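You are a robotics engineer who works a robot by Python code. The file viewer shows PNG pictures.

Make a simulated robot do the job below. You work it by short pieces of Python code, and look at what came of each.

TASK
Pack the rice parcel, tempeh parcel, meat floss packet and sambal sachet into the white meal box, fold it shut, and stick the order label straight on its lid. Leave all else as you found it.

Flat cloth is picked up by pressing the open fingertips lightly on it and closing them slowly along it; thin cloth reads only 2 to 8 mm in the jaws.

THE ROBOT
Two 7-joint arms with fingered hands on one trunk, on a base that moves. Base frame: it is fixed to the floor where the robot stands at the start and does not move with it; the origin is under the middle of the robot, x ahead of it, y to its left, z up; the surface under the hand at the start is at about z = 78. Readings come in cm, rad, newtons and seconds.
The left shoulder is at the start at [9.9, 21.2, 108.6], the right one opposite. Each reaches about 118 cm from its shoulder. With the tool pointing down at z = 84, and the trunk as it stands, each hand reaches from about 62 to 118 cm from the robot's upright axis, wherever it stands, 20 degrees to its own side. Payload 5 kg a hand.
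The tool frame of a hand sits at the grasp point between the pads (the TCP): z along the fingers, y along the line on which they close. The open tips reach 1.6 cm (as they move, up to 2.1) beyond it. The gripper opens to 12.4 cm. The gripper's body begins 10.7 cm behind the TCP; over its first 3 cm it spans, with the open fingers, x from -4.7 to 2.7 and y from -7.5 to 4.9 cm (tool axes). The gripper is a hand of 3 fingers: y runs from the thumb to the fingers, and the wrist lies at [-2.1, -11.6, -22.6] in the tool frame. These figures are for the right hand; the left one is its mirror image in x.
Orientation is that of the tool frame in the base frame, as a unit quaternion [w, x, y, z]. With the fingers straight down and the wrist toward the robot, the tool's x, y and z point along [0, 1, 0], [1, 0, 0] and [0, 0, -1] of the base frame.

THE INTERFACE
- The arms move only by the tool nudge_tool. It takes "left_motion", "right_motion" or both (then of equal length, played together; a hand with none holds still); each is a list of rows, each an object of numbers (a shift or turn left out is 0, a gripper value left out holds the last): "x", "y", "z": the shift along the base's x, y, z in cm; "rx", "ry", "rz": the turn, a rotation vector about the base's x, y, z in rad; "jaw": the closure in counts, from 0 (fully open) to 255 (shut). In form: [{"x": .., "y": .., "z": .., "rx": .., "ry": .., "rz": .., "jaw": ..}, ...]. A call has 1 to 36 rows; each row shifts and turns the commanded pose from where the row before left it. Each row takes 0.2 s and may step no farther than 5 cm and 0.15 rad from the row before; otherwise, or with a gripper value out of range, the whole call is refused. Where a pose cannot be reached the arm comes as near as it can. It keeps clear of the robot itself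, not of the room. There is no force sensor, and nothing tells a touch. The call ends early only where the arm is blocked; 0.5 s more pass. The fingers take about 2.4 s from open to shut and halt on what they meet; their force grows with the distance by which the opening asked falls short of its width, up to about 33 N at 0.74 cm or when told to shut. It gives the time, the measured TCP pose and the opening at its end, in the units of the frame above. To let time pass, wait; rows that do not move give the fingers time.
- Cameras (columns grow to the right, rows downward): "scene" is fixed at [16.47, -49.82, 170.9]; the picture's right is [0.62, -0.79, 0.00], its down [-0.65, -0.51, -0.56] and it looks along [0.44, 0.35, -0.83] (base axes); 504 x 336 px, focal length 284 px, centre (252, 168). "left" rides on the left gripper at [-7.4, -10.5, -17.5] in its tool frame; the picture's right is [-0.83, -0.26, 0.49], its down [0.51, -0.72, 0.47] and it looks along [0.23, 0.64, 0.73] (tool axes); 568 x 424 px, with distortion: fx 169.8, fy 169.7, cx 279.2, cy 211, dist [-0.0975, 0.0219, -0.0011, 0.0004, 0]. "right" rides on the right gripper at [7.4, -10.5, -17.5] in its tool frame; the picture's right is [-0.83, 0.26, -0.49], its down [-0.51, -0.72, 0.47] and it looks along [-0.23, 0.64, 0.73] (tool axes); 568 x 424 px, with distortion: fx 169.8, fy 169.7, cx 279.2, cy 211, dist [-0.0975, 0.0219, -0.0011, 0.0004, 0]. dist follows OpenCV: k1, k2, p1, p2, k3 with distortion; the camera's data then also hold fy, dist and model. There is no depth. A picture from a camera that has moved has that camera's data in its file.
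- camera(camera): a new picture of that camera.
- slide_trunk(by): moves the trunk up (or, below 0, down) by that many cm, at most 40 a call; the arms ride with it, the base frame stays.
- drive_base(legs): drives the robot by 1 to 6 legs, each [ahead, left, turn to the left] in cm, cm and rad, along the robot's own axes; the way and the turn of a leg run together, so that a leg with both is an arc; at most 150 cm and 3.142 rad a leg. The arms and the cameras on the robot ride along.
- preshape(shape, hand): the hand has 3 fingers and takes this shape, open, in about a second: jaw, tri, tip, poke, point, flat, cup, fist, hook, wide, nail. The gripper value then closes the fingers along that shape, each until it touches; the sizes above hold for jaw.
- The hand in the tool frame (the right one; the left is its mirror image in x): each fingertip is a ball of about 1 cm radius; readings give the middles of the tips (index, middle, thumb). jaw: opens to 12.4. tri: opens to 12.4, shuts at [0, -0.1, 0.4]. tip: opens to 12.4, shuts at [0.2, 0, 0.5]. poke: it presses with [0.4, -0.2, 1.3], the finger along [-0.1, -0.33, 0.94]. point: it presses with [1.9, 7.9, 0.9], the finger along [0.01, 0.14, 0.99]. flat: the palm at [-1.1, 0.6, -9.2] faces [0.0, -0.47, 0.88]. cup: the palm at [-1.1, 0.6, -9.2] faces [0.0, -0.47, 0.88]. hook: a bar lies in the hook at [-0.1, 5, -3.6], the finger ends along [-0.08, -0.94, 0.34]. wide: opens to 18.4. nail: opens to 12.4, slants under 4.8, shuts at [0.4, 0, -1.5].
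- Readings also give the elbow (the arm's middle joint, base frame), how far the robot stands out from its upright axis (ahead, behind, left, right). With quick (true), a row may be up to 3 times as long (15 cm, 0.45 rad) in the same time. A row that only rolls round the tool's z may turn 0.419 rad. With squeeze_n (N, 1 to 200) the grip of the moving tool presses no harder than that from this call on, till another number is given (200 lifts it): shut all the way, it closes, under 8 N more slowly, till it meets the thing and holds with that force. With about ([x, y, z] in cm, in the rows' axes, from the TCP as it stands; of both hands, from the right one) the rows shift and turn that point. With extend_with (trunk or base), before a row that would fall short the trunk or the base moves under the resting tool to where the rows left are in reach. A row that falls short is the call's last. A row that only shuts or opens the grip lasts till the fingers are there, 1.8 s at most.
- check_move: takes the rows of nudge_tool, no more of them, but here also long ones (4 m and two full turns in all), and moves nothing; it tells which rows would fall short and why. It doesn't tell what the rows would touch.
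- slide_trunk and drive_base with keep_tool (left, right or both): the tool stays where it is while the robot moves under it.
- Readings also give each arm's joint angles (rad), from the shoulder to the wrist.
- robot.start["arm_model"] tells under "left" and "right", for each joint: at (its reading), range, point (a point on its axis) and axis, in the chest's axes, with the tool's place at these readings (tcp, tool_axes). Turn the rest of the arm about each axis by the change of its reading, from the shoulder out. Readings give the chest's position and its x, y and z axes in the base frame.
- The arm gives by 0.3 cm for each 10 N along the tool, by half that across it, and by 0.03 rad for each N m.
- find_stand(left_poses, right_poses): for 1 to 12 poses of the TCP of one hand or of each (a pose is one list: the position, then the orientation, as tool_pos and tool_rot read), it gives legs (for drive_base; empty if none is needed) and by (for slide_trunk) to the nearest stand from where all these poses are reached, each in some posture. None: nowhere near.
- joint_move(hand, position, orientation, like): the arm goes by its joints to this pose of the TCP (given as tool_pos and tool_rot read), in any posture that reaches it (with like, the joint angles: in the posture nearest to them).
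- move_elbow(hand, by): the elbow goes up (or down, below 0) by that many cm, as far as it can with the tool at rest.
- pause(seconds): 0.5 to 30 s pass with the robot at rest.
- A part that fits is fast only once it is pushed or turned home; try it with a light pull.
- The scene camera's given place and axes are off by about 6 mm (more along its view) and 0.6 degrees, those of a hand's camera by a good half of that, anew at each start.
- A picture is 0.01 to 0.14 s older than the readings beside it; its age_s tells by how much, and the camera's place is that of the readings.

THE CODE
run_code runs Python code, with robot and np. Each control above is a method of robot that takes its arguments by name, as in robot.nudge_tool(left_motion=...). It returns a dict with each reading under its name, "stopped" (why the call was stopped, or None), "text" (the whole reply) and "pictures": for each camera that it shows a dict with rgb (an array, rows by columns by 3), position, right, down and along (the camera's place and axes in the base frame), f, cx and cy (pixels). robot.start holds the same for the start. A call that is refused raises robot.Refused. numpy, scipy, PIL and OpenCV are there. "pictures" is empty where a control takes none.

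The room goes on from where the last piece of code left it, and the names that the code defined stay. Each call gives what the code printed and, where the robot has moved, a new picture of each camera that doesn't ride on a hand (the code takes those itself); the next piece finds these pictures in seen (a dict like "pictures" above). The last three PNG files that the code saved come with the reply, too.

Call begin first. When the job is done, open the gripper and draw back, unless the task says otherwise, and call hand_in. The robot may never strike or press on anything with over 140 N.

Request:
begin()

```text
The code runs in /workdir/runs/start0.
clock: 0.0
left_tool_pos: [69.25, 0.05, 107.28]
left_tool_rot: [0.001, 0.707, 0.708, 0.0]
left_finger_gap: 12.37
left_shape: jaw
left_fingertips: [[-0.81, 7.15, 0.42], [1.58, 7.23, 0.51], [-0.03, -7.17, 0.12]]
left_joint angles: [2.093, 0.449, -0.951, 2.005, 1.007, -2.011, 1.213]
left_elbow: [53.96, 39.24, 106.0]
right_tool_pos: [63.37, -58.33, 100.7]
right_tool_rot: [-0.001, 0.706, 0.708, -0.001]
right_finger_gap: 12.35
right_shape: jaw
right_fingertips: [[0.96, 7.11, 0.3], [-1.68, 7.23, 0.51], [-0.04, -7.18, 0.15]]
right_joint angles: [0.571, 1.442, 0.494, 1.904, 1.405, -1.401, 0.274]
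right_elbow: [12.85, -68.81, 104.15]
trunk travel left (down, up): [-27.5, 28.8]
robot x, y, heading: [-0.27, -0.2, -0.004]
stands out: [78.8, 29.7, 48.2, 76.5]
chest position: [8.23, -0.06, 109.87]
chest axes: [[0.8074, 0.0, -0.59], [0.0, 1.0, 0.0], [0.59, 0.0, 0.8074]]
at 0 s; pictures: scene
```

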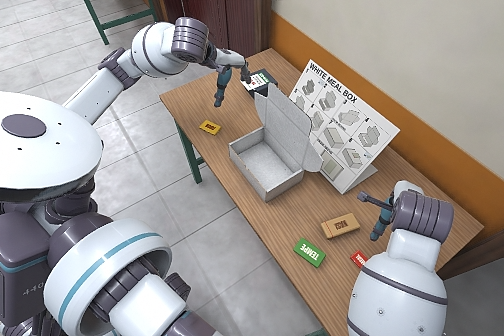

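```python
from PIL import Image
import cv2, json
print({k:v for k,v in robot.start.items() if k not in ('pictures',)})
def save(p,name,s=2):
    im=Image.fromarray(p['rgb']); im=im.resize((im.width*s,im.height*s),Image.LANCZOS); im.save(name)
P={}
for c in ['scene','left','right']:
    r=robot.camera(camera=c); P[c]=r['pictures'][c]; save(P[c],c+'.png',3 if c=='scene' else 2)
    print({k:v for k,v in P[c].items() if k!='rgb'})
```

```text
{'stopped': None, 'text': 'clock: 0.0\nleft_tool_pos: [69.25, 0.05, 107.28]\nleft_tool_rot: [0.001, 0.707, 0.708, 0.0]\nleft_finger_gap: 12.37\nleft_shape: jaw\nleft_fingertips: [[-0.81, 7.15, 0.42], [1.58, 7.23, 0.51], [-0.03, -7.17, 0.12]]\nleft_joint angles: [2.093, 0.449, -0.951, 2.005, 1.007, -2.011, 1.213]\nleft_elbow: [53.96, 39.24, 106.0]\nright_tool_pos: [63.37, -58.33, 100.7]\nright_tool_rot: [-0.001, 0.706, 0.708, -0.001]\nright_finger_gap: 12.35\nright_shape: jaw\nright_fingertips: [[0.96, 7.11, 0.3], [-1.68, 7.23, 0.51], [-0.04, -7.18, 0.15]]\nright_joint angles: [0.571, 1.442, 0.494, 1.904, 1.405, -1.401, 0.274]\nright_elbow: [12.85, -68.81, 104.15]\ntrunk travel left (down, up): [-27.5, 28.8]\nrobot x, y, heading: [-0.27, -0.2, -0.004]\nstands out: [78.8, 29.7, 48.2, 76.5]\nchest position: [8.23, -0.06, 109.87]\nchest axes: [[0.8074, 0.0, -0.59], [0.0, 1.0, 0.0], [0.59, 0.0, 0.8074]]', 'clock': 0.0, 'left_tool_pos': [69.25, 0.05, 107.28], 'left_tool_rot': [0.001, 0.707, 0.708, 0.0], 'left_finger_gap': 12.37, 'left_shape': 'jaw', 'left_fingertips': [[-0.81, 7.15, 0.42], [1.58, 7.23, 0.51], [-0.03, -7.17, 0.12]], 'left_joint angles': [2.093, 0.449, -0.951, 2.005, 1.007, -2.011, 1.213], 'left_elbow': [53.96, 39.24, 106.0], 'right_tool_pos': [63.37, -58.33, 100.7], 'right_tool_rot': [-0.001, 0.706, 0.708, -0.001], 'right_finger_gap':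 12.35, 'right_shape': 'jaw', 'right_fingertips': [[0.96, 7.11, 0.3], [-1.68, 7.23, 0.51], [-0.04, -7.18, 0.15]], 'right_joint angles': [0.571, 1.442, 0.494, 1.904, 1.405, -1.401, 0.274], 'right_elbow': [12.85, -68.81, 104.15], 'trunk travel left (down, up)': [-27.5, 28.8], 'robot x, y, heading': [-0.27, -0.2, -0.004], 'stands out': [78.8, 29.7, 48.2, 76.5], 'chest position': [8.23, -0.06, 109.87], 'chest axes': [[0.8074, 0.0, -0.59], [0.0, 1.0, 0.0], [0.59, 0.0, 0.8074]], 'arm_model': {'left': {'at': [2.093, 0.44803, -0.95068, 2.00608, 1.00758, -2.0101, 1.213], 'range': [[-1.15192, 2.96706], [-0.40143, 2.56563], [-2.56563, 2.56563], [0.03491, 2.51327], [-2.86234, 2.86234], [-2.00713, 2.00713], [-3.00197, 3.00197]], 'point': [[2.0, 12.79, 0.0], [2.0, 21.17, 0.0], [13.21, 27.39, 6.45], [39.43, 39.26, 23.95], [37.54, 27.58, 32.47], [28.08, 2.12, 45.28], [33.34, 2.12, 43.69]], 'axis': [[0.0, -1.0, 0.0], [-0.4989, 0.0, 0.8667], [-0.7811, -0.4332, -0.4496], [0.6242, -0.5237, -0.5798], [0.3151, 0.8478, -0.4265], [-0.2713, -0.3502, -0.8965], [-0.9571, -0.0001, 0.2897]], 'slides': [False, False, False, False, False, False, False], 'tcp': [50.73, -0.01, 33.9], 'tool_axes': [[-0.0001, 1.0, 0.0], [0.8074, 0.0001, 0.59], [0.59, 0.0001, -0.8074]]}, 'right': {'at': [0.57037, 1.44094, 0.4948, 1.90485, 1.40429, -1.4008, 0.27471], 'range': [[-1.15192, 2.96706], [-0.40143, 2.56563], [-2.56563, 2.56563], [0.03491, 2.51327], [-2.86234, 2.86234], [-2.00713, 2.00713], [-3.00197, 3.00197]], 'point': [[2.0, -12.8, 0.0], [2.0, -21.17, 0.0], [3.0, -35.41, -1.56], [7.09, -68.83, -2.09], [14.07, -68.49, 10.71], [27.19, -60.47, 36.51], [32.45, -60.48, 34.91]], 'axis': [[0.0, -1.0, 0.0], [-0.8417, 0.0, -0.5399], [0.0699, -0.9916, -0.109], [-0.8708, -0.114, 0.4782], [0.4368, 0.2671, 0.859], [0.0782, -0.9626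, 0.2595], [0.9572, -0.0003, -0.2895]], 'slides': [False, False, False, False, False, False, False], 'tcp': [49.85, -58.35, 25.13], 'tool_axes': [[0.0003, 1.0, 0.0001], [0.8073, -0.0003, 0.5902], [0.5902, -0.0001, -0.8073]]}}}
{'position': array([ 16.47, -49.82, 170.9 ]), 'right': array([ 0.6191, -0.7853,  0.    ]), 'down': array([-0.6487, -0.5114, -0.5636]), 'along': array([ 0.4426,  0.349 , -0.826 ]), 'f': 284.1, 'cx': 252.0, 'cy': 168.0, 'age_s': 0.026}
{'position': array([ 58.59,  -7.47, 124.63]), 'right': array([-0.2619, -0.8299, -0.4927]), 'down': array([-0.7215,  0.5074, -0.4711]), 'along': array([ 0.6409,  0.2321, -0.7316]), 'f': 169.8, 'cx': 279.2, 'cy': 211.0, 'fy': 169.7, 'dist': array([-0.0975,  0.0219, -0.0011,  0.0004,  0.    ]), 'model': 'radial', 'age_s': 0.032}
{'position': array([ 52.79, -51.  , 118.19]), 'right': array([ 0.2618, -0.8301,  0.4922]), 'down': array([-0.7217, -0.507 , -0.4712]), 'along': array([ 0.6407, -0.2319, -0.7319]), 'f': 169.8, 'cx': 279.2, 'cy': 211.0, 'fy': 169.7, 'dist': array([-0.0975,  0.0219, -0.0011,  0.0004,  0.    ]), 'model': 'radial', 'age_s': 0.018}
at 0 s; pictures: scene.png, left.png, right.png
```

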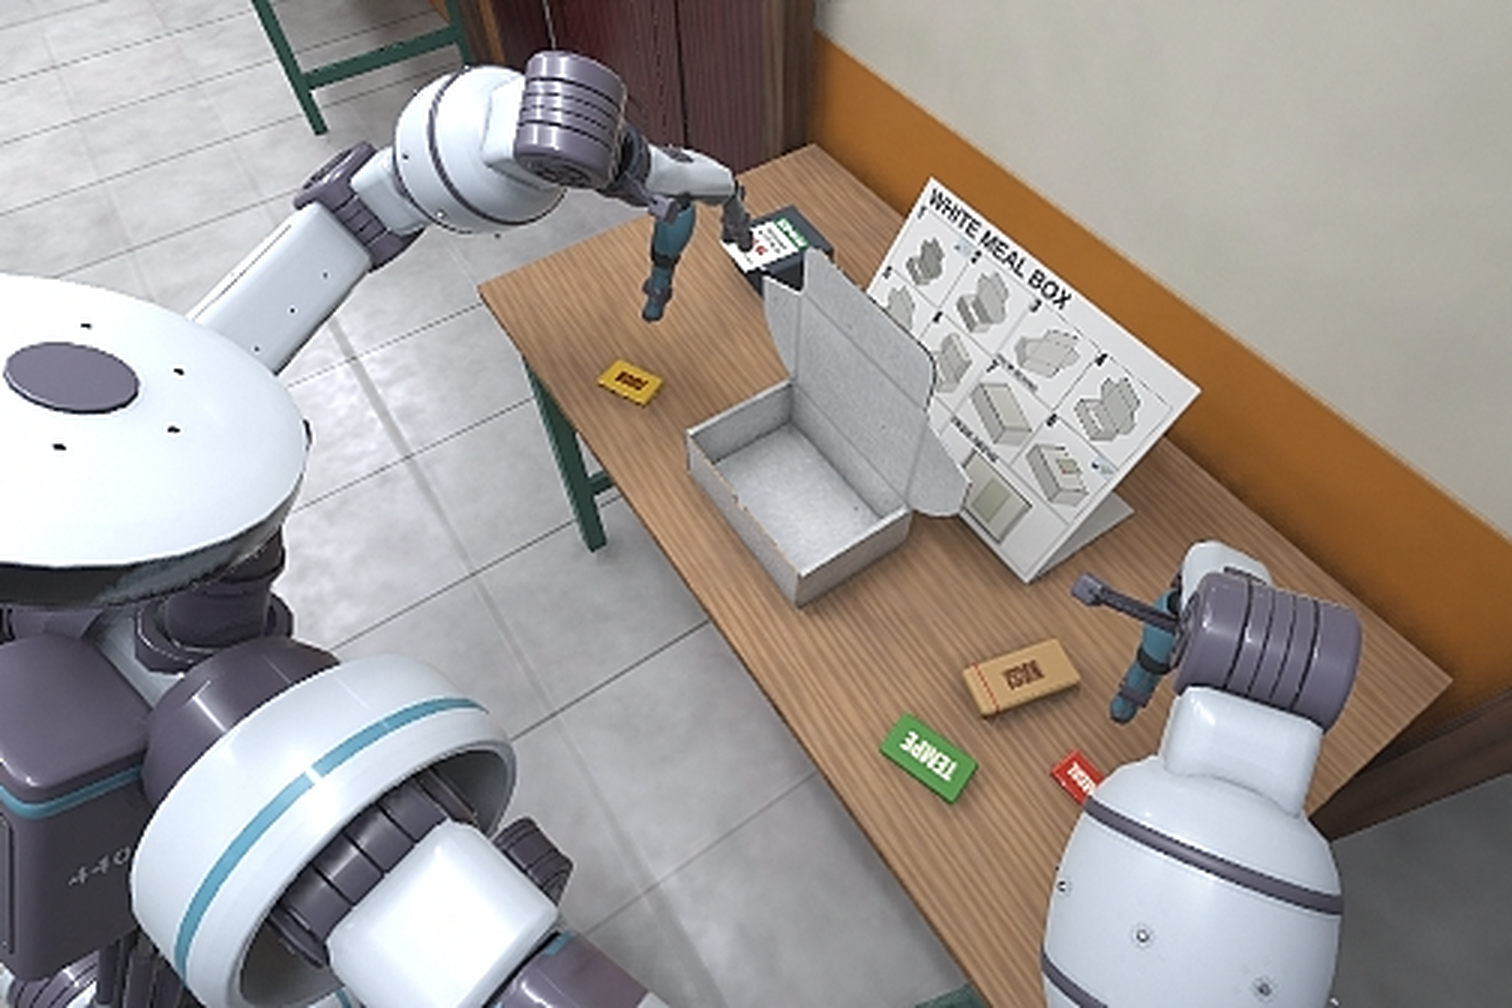

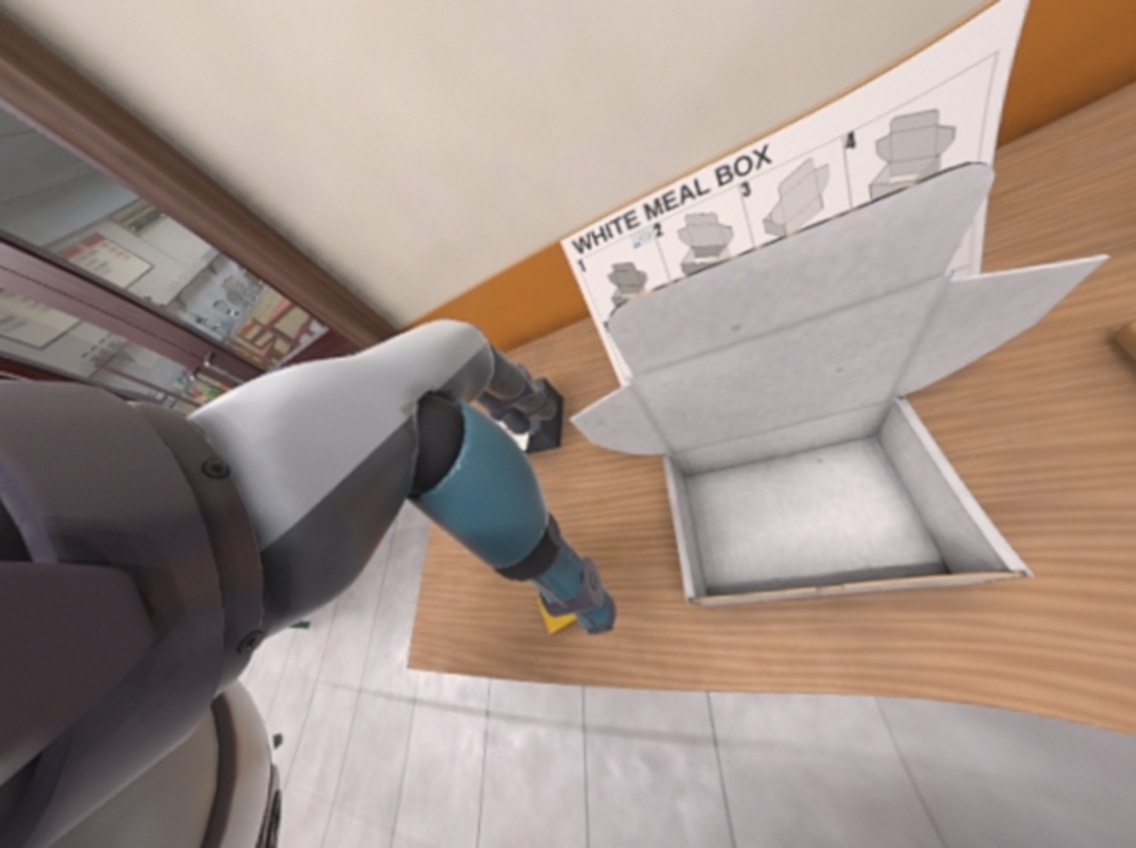

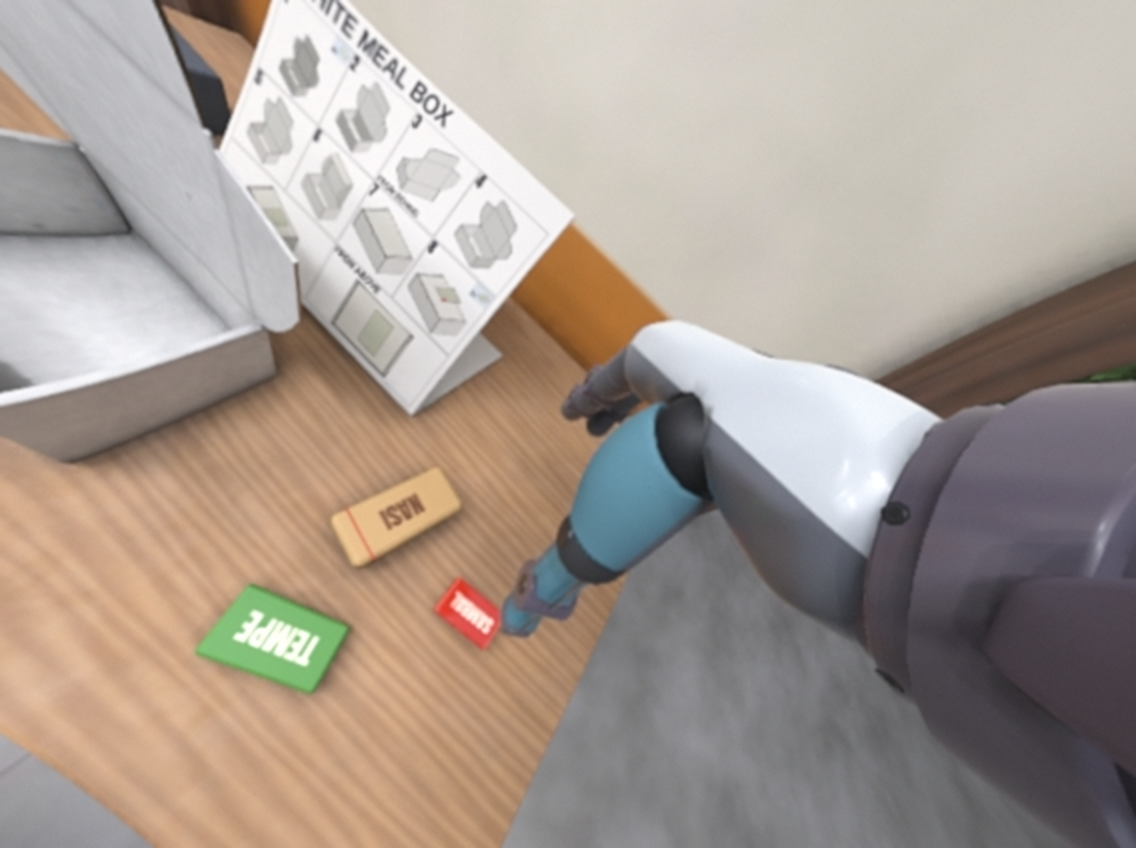

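```python
from scipy.spatial.transform import Rotation as Rot
np.set_printoptions(precision=2,suppress=True,linewidth=150)
def ray(p,u,v):
    if 'dist' in p and p['dist'] is not None:
        K=np.array([[p['f'],0,p['cx']],[0,p.get('fy',p['f']),p['cy']],[0,0,1]])
        xy=cv2.undistortPointsIter(np.array([[[u,v]]],float),K,np.array(p['dist']),None,None,(cv2.TERM_CRITERIA_COUNT|cv2.TERM_CRITERIA_EPS,100,1e-9))[0,0]
    else: xy=((u-p['cx'])/p['f'],(v-p['cy'])/p['f'])
    d=np.array(p['right'])*xy[0]+np.array(p['down'])*xy[1]+np.array(p['along'])
    return np.array(p['position']),d/np.linalg.norm(d)
def onz(p,u,v,z):
    o,d=ray(p,u,v); return o+d*(z-o[2])/d[2]
def tri(*obs):
    A=np.zeros((3,3));b=np.zeros(3);rs=[]
    for p,u,v in obs:
        o,d=ray(p,u,v);M=np.eye(3)-np.outer(d,d);A+=M;b+=M@o;rs.append((o,M))
    x=np.linalg.solve(A,b); return x,[round(float(np.linalg.norm(M@(x-o))),2) for o,M in rs]
def proj(p,X):
    X=np.atleast_2d(np.array(X,float))-np.array(p['position'])
    c=np.stack([X@p['right'],X@p['down'],X@p['along']],1)
    x=c[:,0]/c[:,2];y=c[:,1]/c[:,2]
    if 'dist' in p:
        k1,k2,p1,p2,k3=p['dist'];r2=x*x+y*y;f=1+k1*r2+k2*r2*r2
        x,y=x*f+2*p1*x*y+p2*(r2+2*x*x),y*f+p1*(r2+2*y*y)+2*p2*x*y
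    return np.stack([x*p['f']+p['cx'],y*p.get('fy',p['f'])+p['cy']],1)
from PIL import ImageDraw
def crop(p,box,name,s=6,grid=True,pts=None):
    x0,y0,x1,y1=box
    im=Image.fromarray(p['rgb']).crop(box).resize(((x1-x0)*s,(y1-y0)*s),Image.BICUBIC)
    d=ImageDraw.Draw(im)
    if grid:
        st=10 if (x1-x0)<=160 else 20
        for x in range((x0//st+1)*st,x1,st):
            X=(x-x0+0.5)*s; d.line([X,0,X,8],fill='red'); d.text((X+2,8),str(x),fill='red')
            for y in range((y0//st+1)*st,y1,st):
                Y=(y-y0+0.5)*s; d.ellipse([X-1,Y-1,X+1,Y+1],fill='blue')
        for y in range((y0//st+1)*st,y1,st):
            Y=(y-y0+0.5)*s; d.line([0,Y,8,Y],fill='red'); d.text((10,Y-5),str(y),fill='red')
    if pts is not None:
        for u,v in proj(p,pts):
            X=(u-x0+0.5)*s;Y=(v-y0+0.5)*s; d.ellipse([X-3,Y-3,X+3,Y+3],outline='magenta')
    im.save(name)
S=P['scene']
for n,(u,v) in dict(nasi=(1022,675),tempe=(929,757),abon=(631,382),sambal=(1085,778),fr=(799,603),fl=(689,472),br=(908,538),tc1=(479,288),tc2=(812,144),tc3=(1452,681),card=(1028,582),card2=(1133,511)).items():
    print(n,onz(S,u/3-.33,v/3-.33,78))
crop(S,(220,50,410,210),'a.png',7)
crop(P['right'],(100,0,300,215),'b.png',6,grid=False)
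```

```text
nasi [ 66.53 -49.54  78.  ]
tempe [ 51.63 -46.14  78.  ]
abon [71.95 17.41 78.  ]
sambal [ 60.13 -60.62  78.  ]
fr [ 58.03 -23.59  78.  ]
fl [64.79  0.02 78.  ]
br [ 74.23 -28.99  78.  ]
tc1 [71.71 50.27 78.  ]
tc2 [136.27  31.63  78.  ]
tc3 [ 96.66 -88.95  78.  ]
card [ 78.  -44.2  78. ]
card2 [ 96.07 -49.94  78.  ]
at 0 s; pictures: a.png, b.png
```

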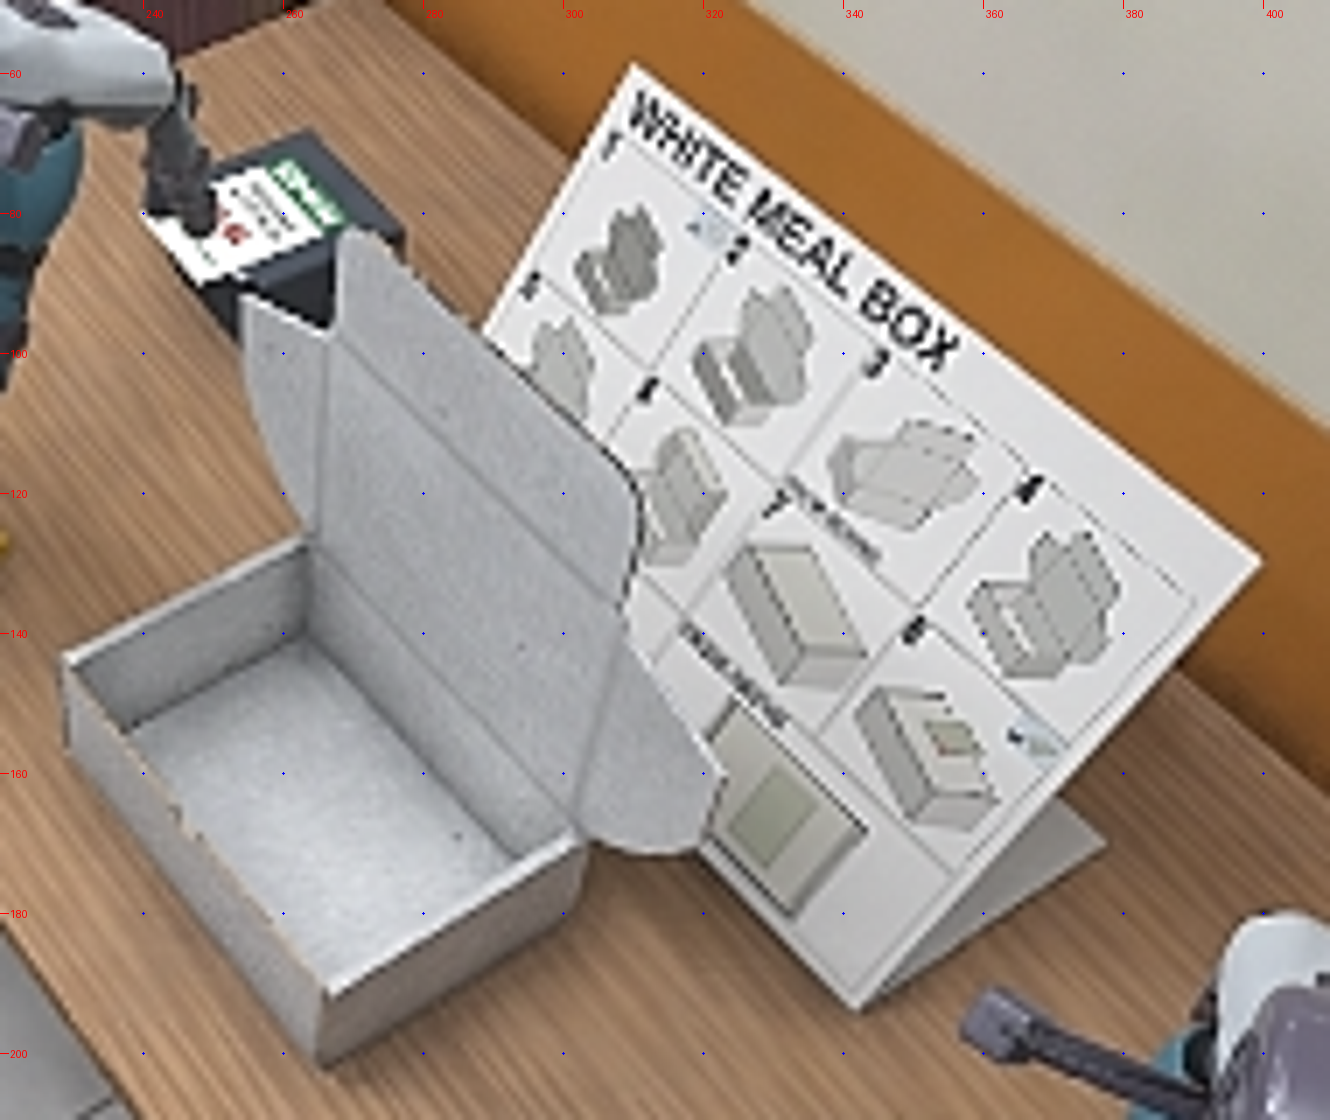

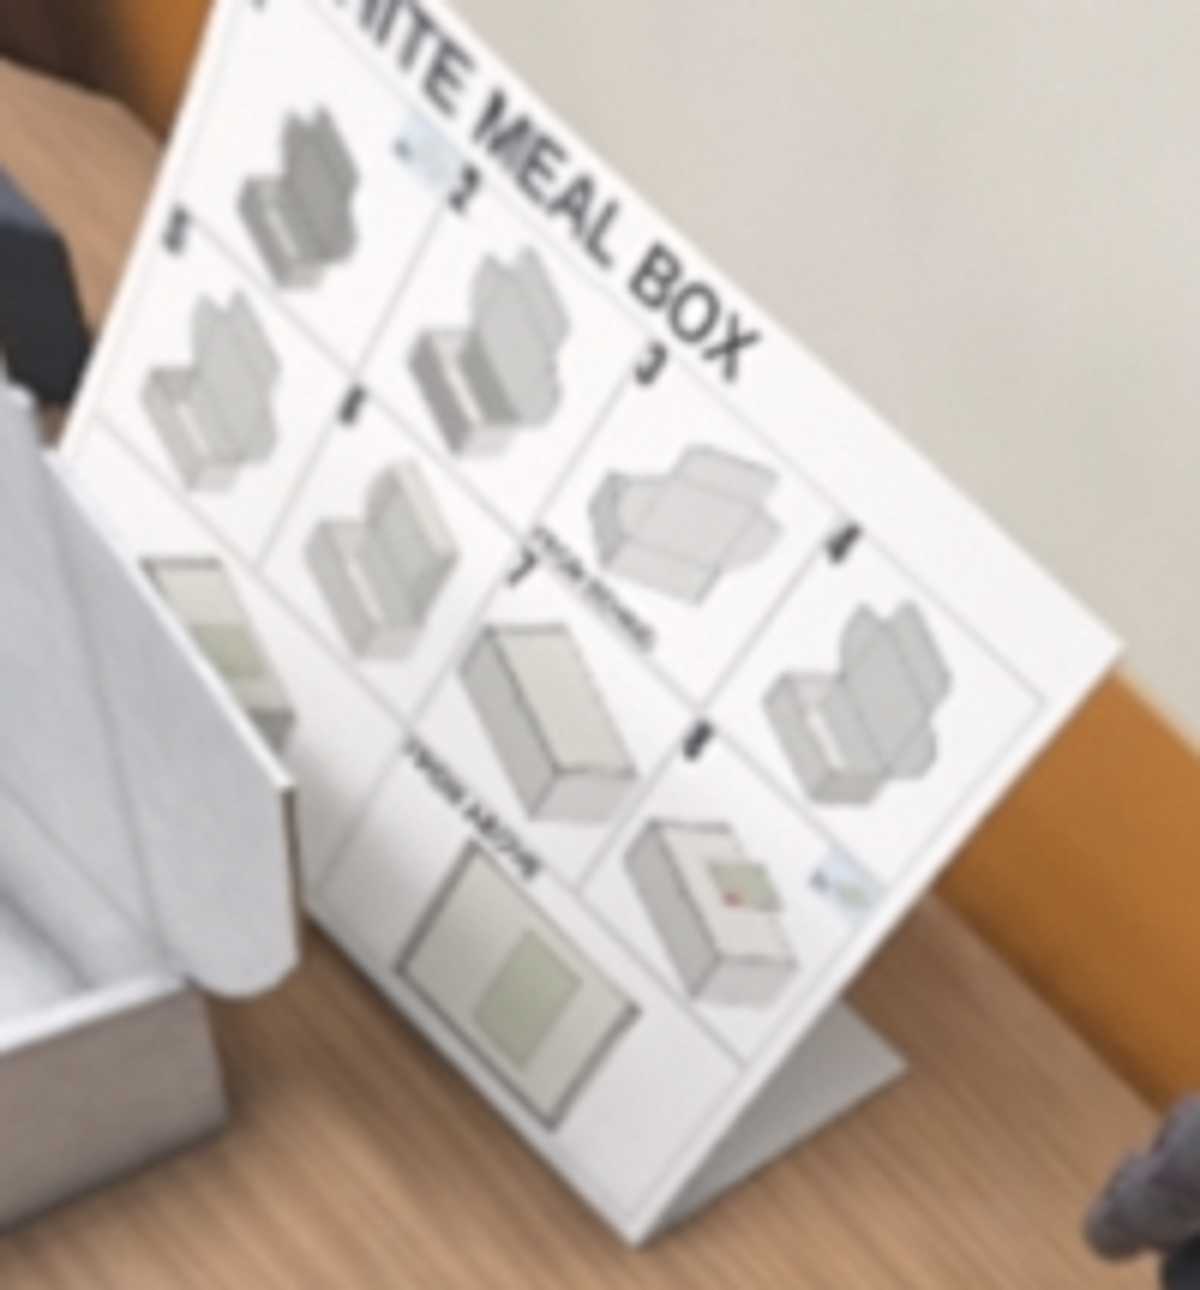

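```python
crop(P['left'],(270,60,568,320),'a.png',5)
crop(P['right'],(0,0,270,360),'b.png',4)
```

```text
at 0 s; pictures: a.png, b.png
```

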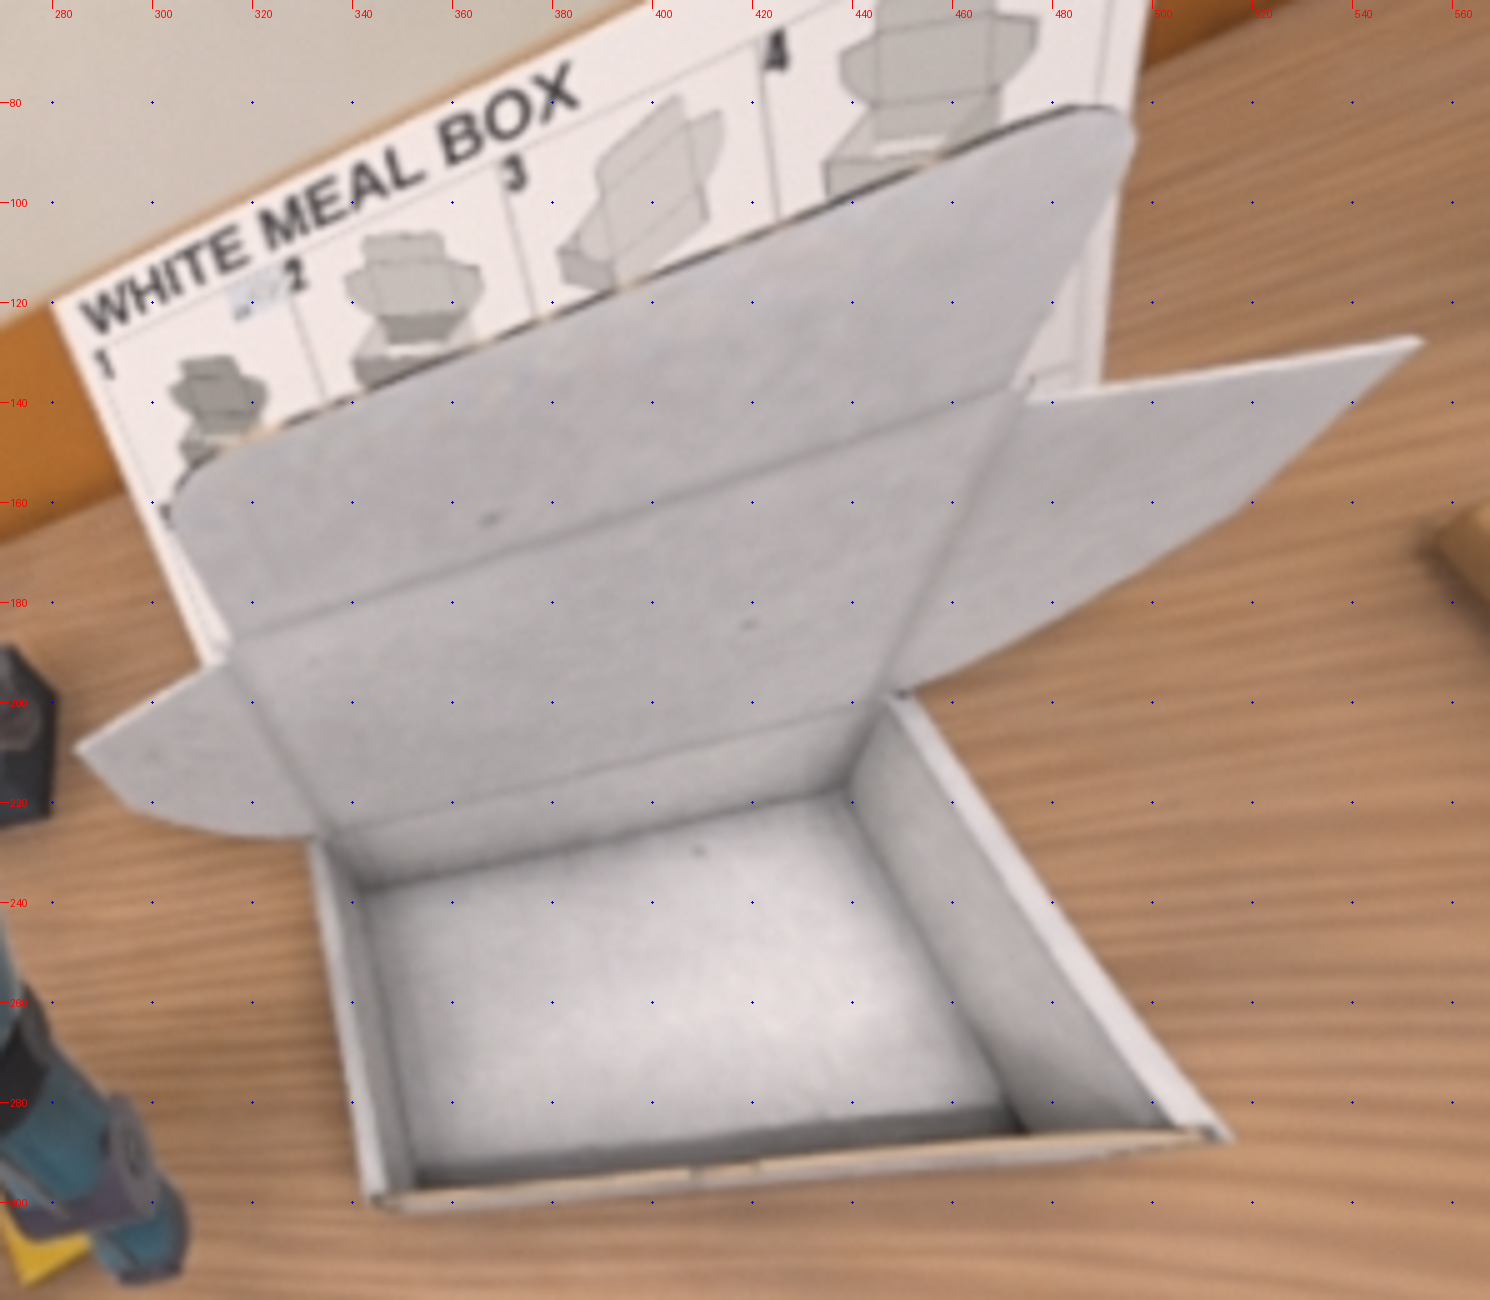

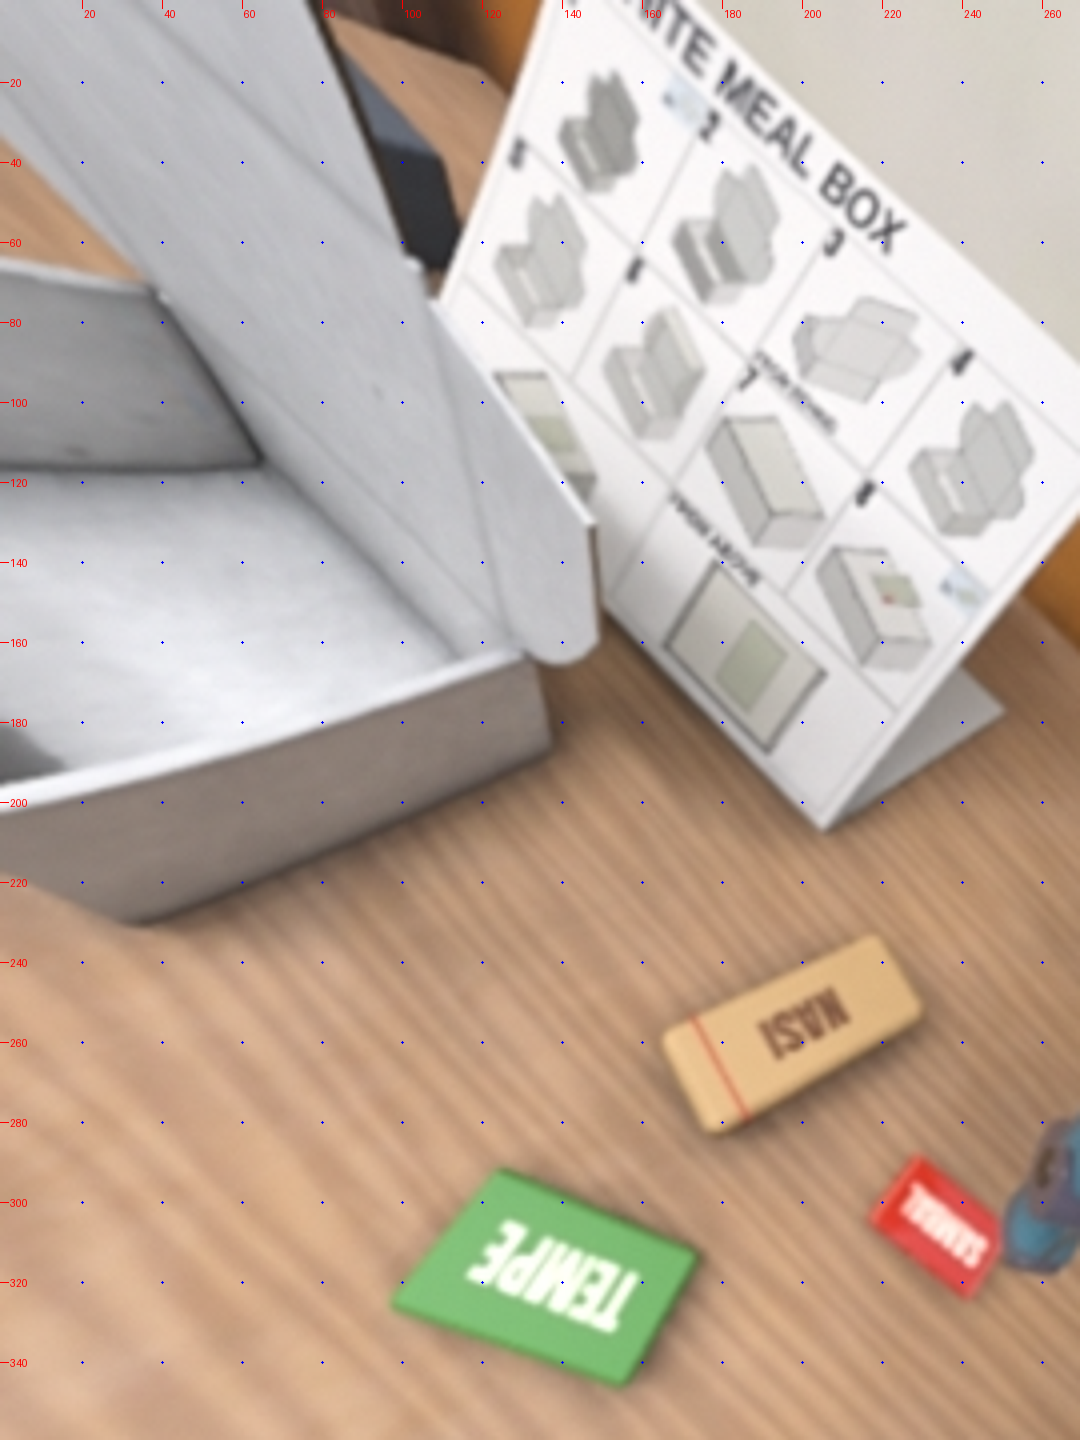

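```python
Lp,Rp=P['left'],P['right']
def sc(x,y): return (S,220+x/7-.5,50+y/7-.5)
def lc(x,y): return (Lp,270+x/5-.5,60+y/5-.5)
def rc(x,y): return (Rp,x/4-.5,y/4-.5)
pts=dict(
 FLtop=[sc(62,660),lc(366,1203)],
 FRtop=[sc(330,998),lc(1233,1141)],
 BRtop=[sc(582,845),lc(912,692),rc(524,655)],
 BLtop=[sc(308,537),lc(310,838),rc(158,290)],
 BLin=[sc(303,638),lc(360,890),rc(262,463)],
 FRbot=[sc(322,1066),rc(135,925)],
 BRbot=[sc(574,912),rc(551,745)],
 lidL=[sc(330,335),lc(230,645)],
 lidR=[sc(622,612),lc(1022,385),rc(428,298)],
 flapL=[sc(243,297),lc(76,747)],
 flapR=[sc(724,775),lc(1424,340),rc(592,523)],
 cardBR=[sc(858,1012),rc(822,830)],
 cardfoot=[sc(1106,843),rc(1003,710)],
 cardTL=[sc(632,62),lc(52,300)],
 cardTR=[sc(1263,562),(Rp,287,108)],
)
for k,v in pts.items(): print(k,*tri(*v))
crop(S,(280,200,390,280),'a.png',10)
crop(S,(185,55,295,145),'b.png',10)
```

```text
FLtop [62.89 -2.05 89.88] [0.1, 0.1]
FRtop [ 56.01 -24.53  88.05] [0.28, 0.28]
BRtop [ 71.17 -29.6   87.09] [0.64, 0.2, 0.49]
BLtop [78.92 -6.32 87.  ] [1.02, 0.5, 0.57]
BLin [78.24 -7.02 79.51] [0.91, 0.3, 0.69]
FRbot [ 56.26 -24.72  79.34] [0.82, 0.82]
BRbot [ 71.95 -29.64  79.49] [0.79, 0.79]
lidL [ 77.14  -7.88 104.5 ] [0.65, 0.65]
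lidR [ 71.99 -28.36 102.45] [1.28, 0.54, 0.91]
flapL [ 78.43  -1.52 102.63] [0.63, 0.63]
flapR [ 69.62 -35.5   99.51] [0.85, 0.49, 0.46]
cardBR [ 73.59 -44.96  83.28] [0.73, 0.73]
cardfoot [106.62 -50.03  65.79] [0.04, 0.04]
cardTL [103.04  -9.22 105.43] [1.04, 1.04]
cardTR [ 93.74 -49.14 102.9 ] [0.12, 0.12]
at 0 s; pictures: a.png, b.png
```

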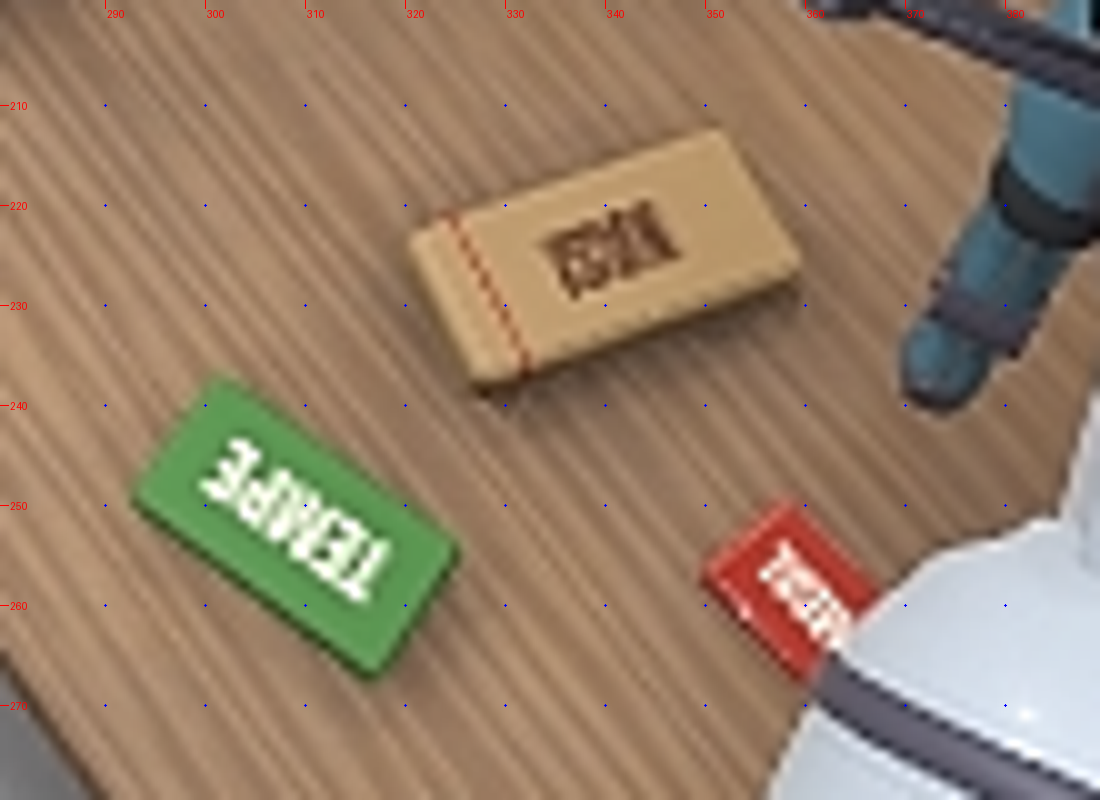

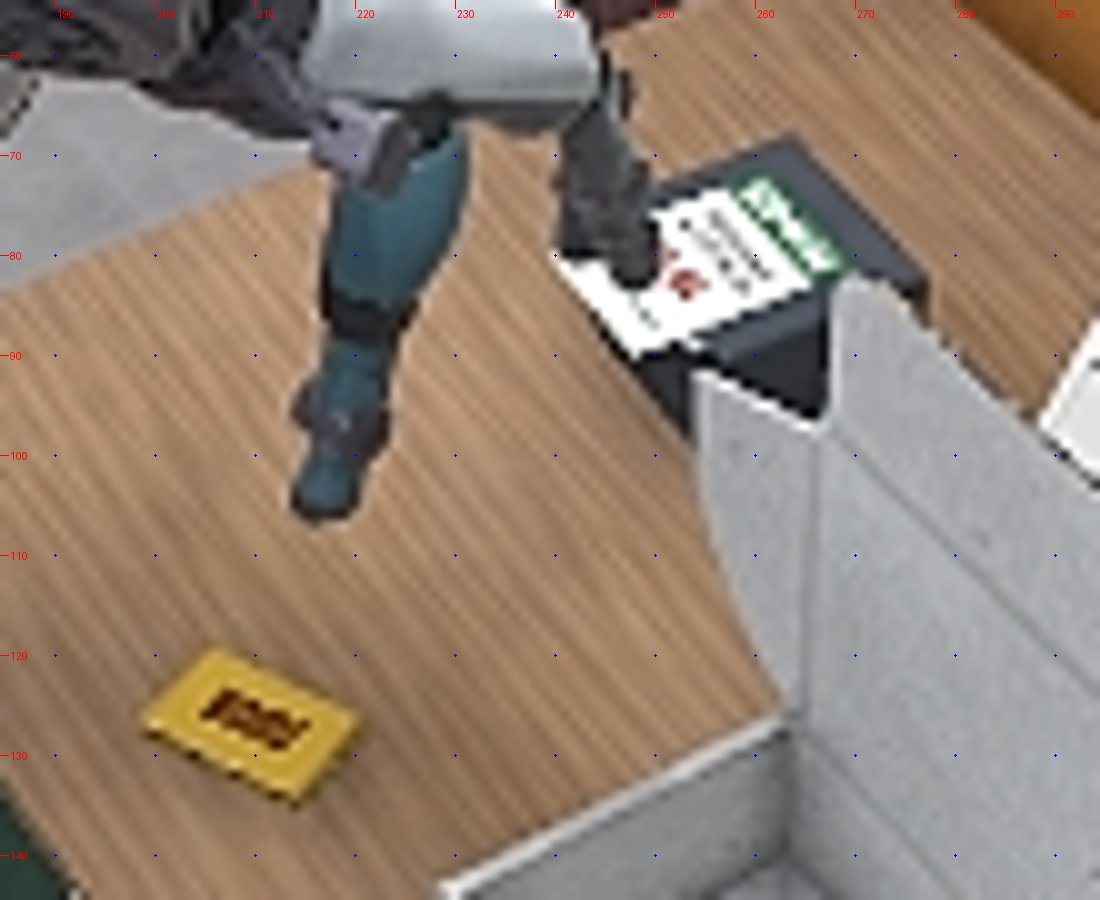

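```python
ST={'r':robot.start}
def Rq(q): return Rot.from_quat([q[1],q[2],q[3],q[0]])
def qR(R): q=R.as_quat(); return [float(q[3]),float(q[0]),float(q[1]),float(q[2])]
def pose(h): r=ST['r']; return np.array(r[h+'_tool_pos'],float),Rq(r[h+'_tool_rot'])
R0=Rot.from_matrix(np.array([[0,1,0],[1,0,0],[0,0,-1]]).T)
def Rz(d): return Rot.from_euler('z',d,degrees=True)
def Rx(d): return Rot.from_euler('x',d,degrees=True)
def Ry(d): return Rot.from_euler('y',d,degrees=True)
CMD={h:pose(h) for h in('left','right')}
def sync(h=None):
    for k in ([h] if h else ['left','right']): CMD[k]=pose(k)
def show(r=None,hs=('left','right')):
    r=r or ST['r']
    for h in hs:
        p,R=pose(h); e=(R*CMD[h][1].inv()).as_rotvec()
        print(h,p,'err',p-CMD[h][0],'rerr',np.degrees(e),'gap',r[h+'_finger_gap'],r[h+'_shape'],'j',np.array(r[h+'_joint angles']),'elb',np.array(r[h+'_elbow']))
    if r['stopped']: print('STOPPED',r['stopped'])
def seg(p0,Ra,p1,Rb,n):
    rv=(Rb*Ra.inv()).as_rotvec()/n; d=(np.array(p1,float)-p0)/n
    return [dict(x=float(d[0]),y=float(d[1]),z=float(d[2]),rx=float(rv[0]),ry=float(rv[1]),rz=float(rv[2])) for i in range(n)]
def nsteps(p0,Ra,p1,Rb,step,rstep):
    return max(1,int(np.ceil(max(np.linalg.norm(np.array(p1)-p0)/step,(Rb*Ra.inv()).magnitude()/rstep))))
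def rows(h,wps,step=3,rstep=0.12,start=None):
    p,R=start or CMD[h]; out=[]
    for w in wps:
        p1=np.array(w[0],float) if w[0] is not None else p; R1=w[1] if len(w)>1 and w[1] is not None else R
        rr=seg(p,R,p1,R1,nsteps(p,R,p1,R1,step,rstep))
        if len(w)>2 and w[2] is not None:
            for x in rr: x['jaw']=w[2]
        out+=rr; p,R=p1,R1
    return out,(p,R)
def apply_rows(h,rr):
    p,R=CMD[h]
    for x in rr:
        p=p+np.array([x.get(k,0) for k in 'xyz']); R=Rot.from_rotvec([x.get(k,0) for k in('rx','ry','rz')])*R
    CMD[h]=(p,R)
def play(L=None,Rr=None,verbose=True,**kw):
    n=max(len(L or []),len(Rr or []))
    if L: L=L+[dict(x=0.)]*(n-len(L))
    if Rr: Rr=Rr+[dict(x=0.)]*(n-len(Rr))
    for i in range(0,n,36):
        a={}
        if L: a['left_motion']=L[i:i+36]
        if Rr: a['right_motion']=Rr[i:i+36]
        r=robot.nudge_tool(**a,**kw); ST['r']=r
        if L: apply_rows('left',L[i:i+36])
        if Rr: apply_rows('right',Rr[i:i+36])
        if r['stopped']:
            show(); print(r['text'][:600]); sync(); raise RuntimeError('stopped')
    if verbose: show(hs=[h for h,x in(('left',L),('right',Rr)) if x])
    return r
def path(h,wps,step=3,rstep=0.12,**kw):
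    rr,_=rows(h,wps,step,rstep)
    return play(**({'L':rr} if h=='left' else {'Rr':rr}),**kw)
def go(h,p=None,R=None,jaw=None,step=3,rstep=0.12,**kw): return path(h,[(p,R,jaw)],step,rstep,**kw)
def rel(h,d,**kw): return go(h,CMD[h][0]+np.array(d,float),**kw)
def grip(h,j,**kw): return play(**({'L':[dict(jaw=j)]} if h=='left' else {'Rr':[dict(jaw=j)]}),**kw)
def chk(h,wps,start=None):
    rr,_=rows(h,wps,400,3.0,start)
    r=robot.check_move(**{h+'_motion':rr}); print(r['text'][:900]); return r
PICS=[]
def cam(c,name=None,s=2):
    r=robot.camera(camera=c); p=r['pictures'][c]; p['cam']=c; p['id']=len(PICS)
    if c!='scene': p['tool']=pose(c)
    PICS.append(p)
    if name: save(p,name,s)
    return p
for c in P: P[c]['cam']=c; P[c]['id']=len(PICS); PICS.append(P[c])
for h in('left','right'): P[h]['tool']=pose(h)
Rv=Rz(25)*Ry(-10)*R0
chk('right',[((66,-50,108),None),((82,-48,113),Rv)])
```

```text
every row is in reach
right fingertips at the last pose, as now bent (base frame): [[88.0, -44.2, 113.9], [89.2, -46.5, 113.8], [75.6, -51.0, 111.5]]
at 0 s; pictures: scene
```

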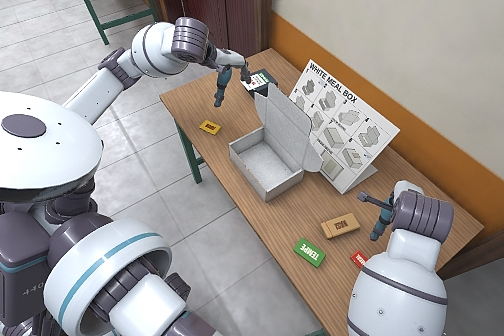

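```python
Rv=Rz(0)*Ry(-40)*R0
wp=[((72,-60,103),Rv),((84,-60,101),Rv)]
r=chk('right',wp)
if 'every row' in r['text']:
    go('right',*wp[0]); p=cam('right')
    go('right',*wp[1]); p=cam('right','a.png')
```

```text
every row is in reach
right fingertips at the last pose, as now bent (base frame): [[89.7, -59.1, 105.3], [89.8, -61.6, 105.2], [78.6, -60.0, 96.2]]
right [ 71.99 -59.92 102.86] err [-0.01  0.08 -0.14] rerr [ 0.16 -0.1  -0.2 ] gap 12.4 jaw j [ 0.62  1.06  0.55  1.98  1.04 -0.89  0.15] elb [ 12.74 -63.85  86.63]
right [ 84.03 -60.17 100.93] err [ 0.03 -0.17 -0.07] rerr [ 0.16 -0.1  -0.2 ] gap 12.4 jaw j [ 1.02  1.11  0.06  1.73  0.98 -0.74  0.17] elb [ 21.3  -64.05  90.55]
at 3 s; pictures: scene, a.png
```

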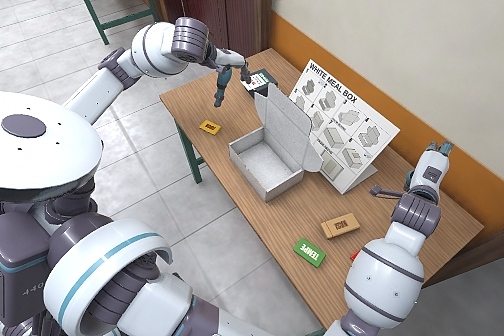

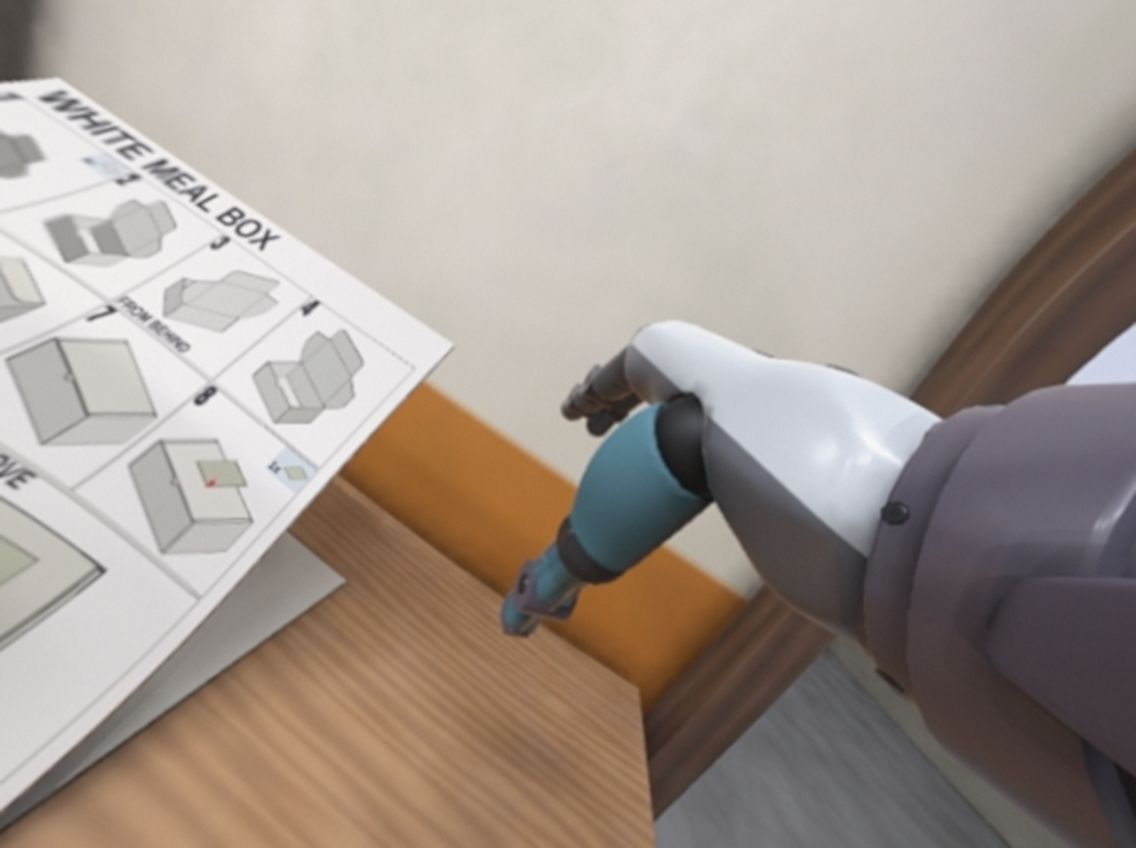

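```python
go('right',(70,-60,103),Rv)
views=[((66,-60,95),Rz(0)*Ry(15)*R0),((62,-52,95),Rz(45)*Ry(10)*R0),((62,-46,97),Rz(73)*R0)]
print(chk('right',views)['stopped'])
ids=[]
for i,v in enumerate(views):
    go('right',*v); p=cam('right',f'v{i}.png'); ids.append(p['id'])
print(ids)
```

```text
right [ 70.24 -60.06 103.04] err [ 0.24 -0.06  0.04] rerr [ 0.01 -0.46 -0.26] gap 12.4 jaw j [ 0.54  1.06  0.63  2.01  1.07 -0.88  0.15] elb [ 10.82 -63.88  86.45]
every row is in reach
right fingertips at the last pose, as now bent (base frame): [[63.2, -39.0, 96.6], [65.7, -39.6, 96.5], [59.9, -52.9, 96.8]]
None
right [ 65.95 -59.98  94.96] err [-0.05  0.02 -0.04] rerr [-0.01 -0.22 -0.08] gap 12.4 jaw j [ 0.35  1.81  0.31  1.7   1.72 -1.18  0.22] elb [ 16.61 -67.67 119.85]
right [ 62.13 -51.9   95.09] err [0.13 0.1  0.09] rerr [ 0.09 -0.22 -0.2 ] gap 12.4 jaw j [ 0.37  1.7   0.39  1.82  1.95 -1.23 -0.51] elb [ 15.23 -68.51 115.16]
right [ 62.23 -46.05  96.85] err [ 0.23 -0.05 -0.15] rerr [-0.03 -0.23 -0.14] gap 12.4 jaw j [ 0.21  1.78  0.49  1.78  2.32 -1.24 -1.06] elb [ 17.44 -67.65 117.69]
[5, 6, 7]
at 10 s; pictures: scene, v0.png, v1.png, v2.png
```

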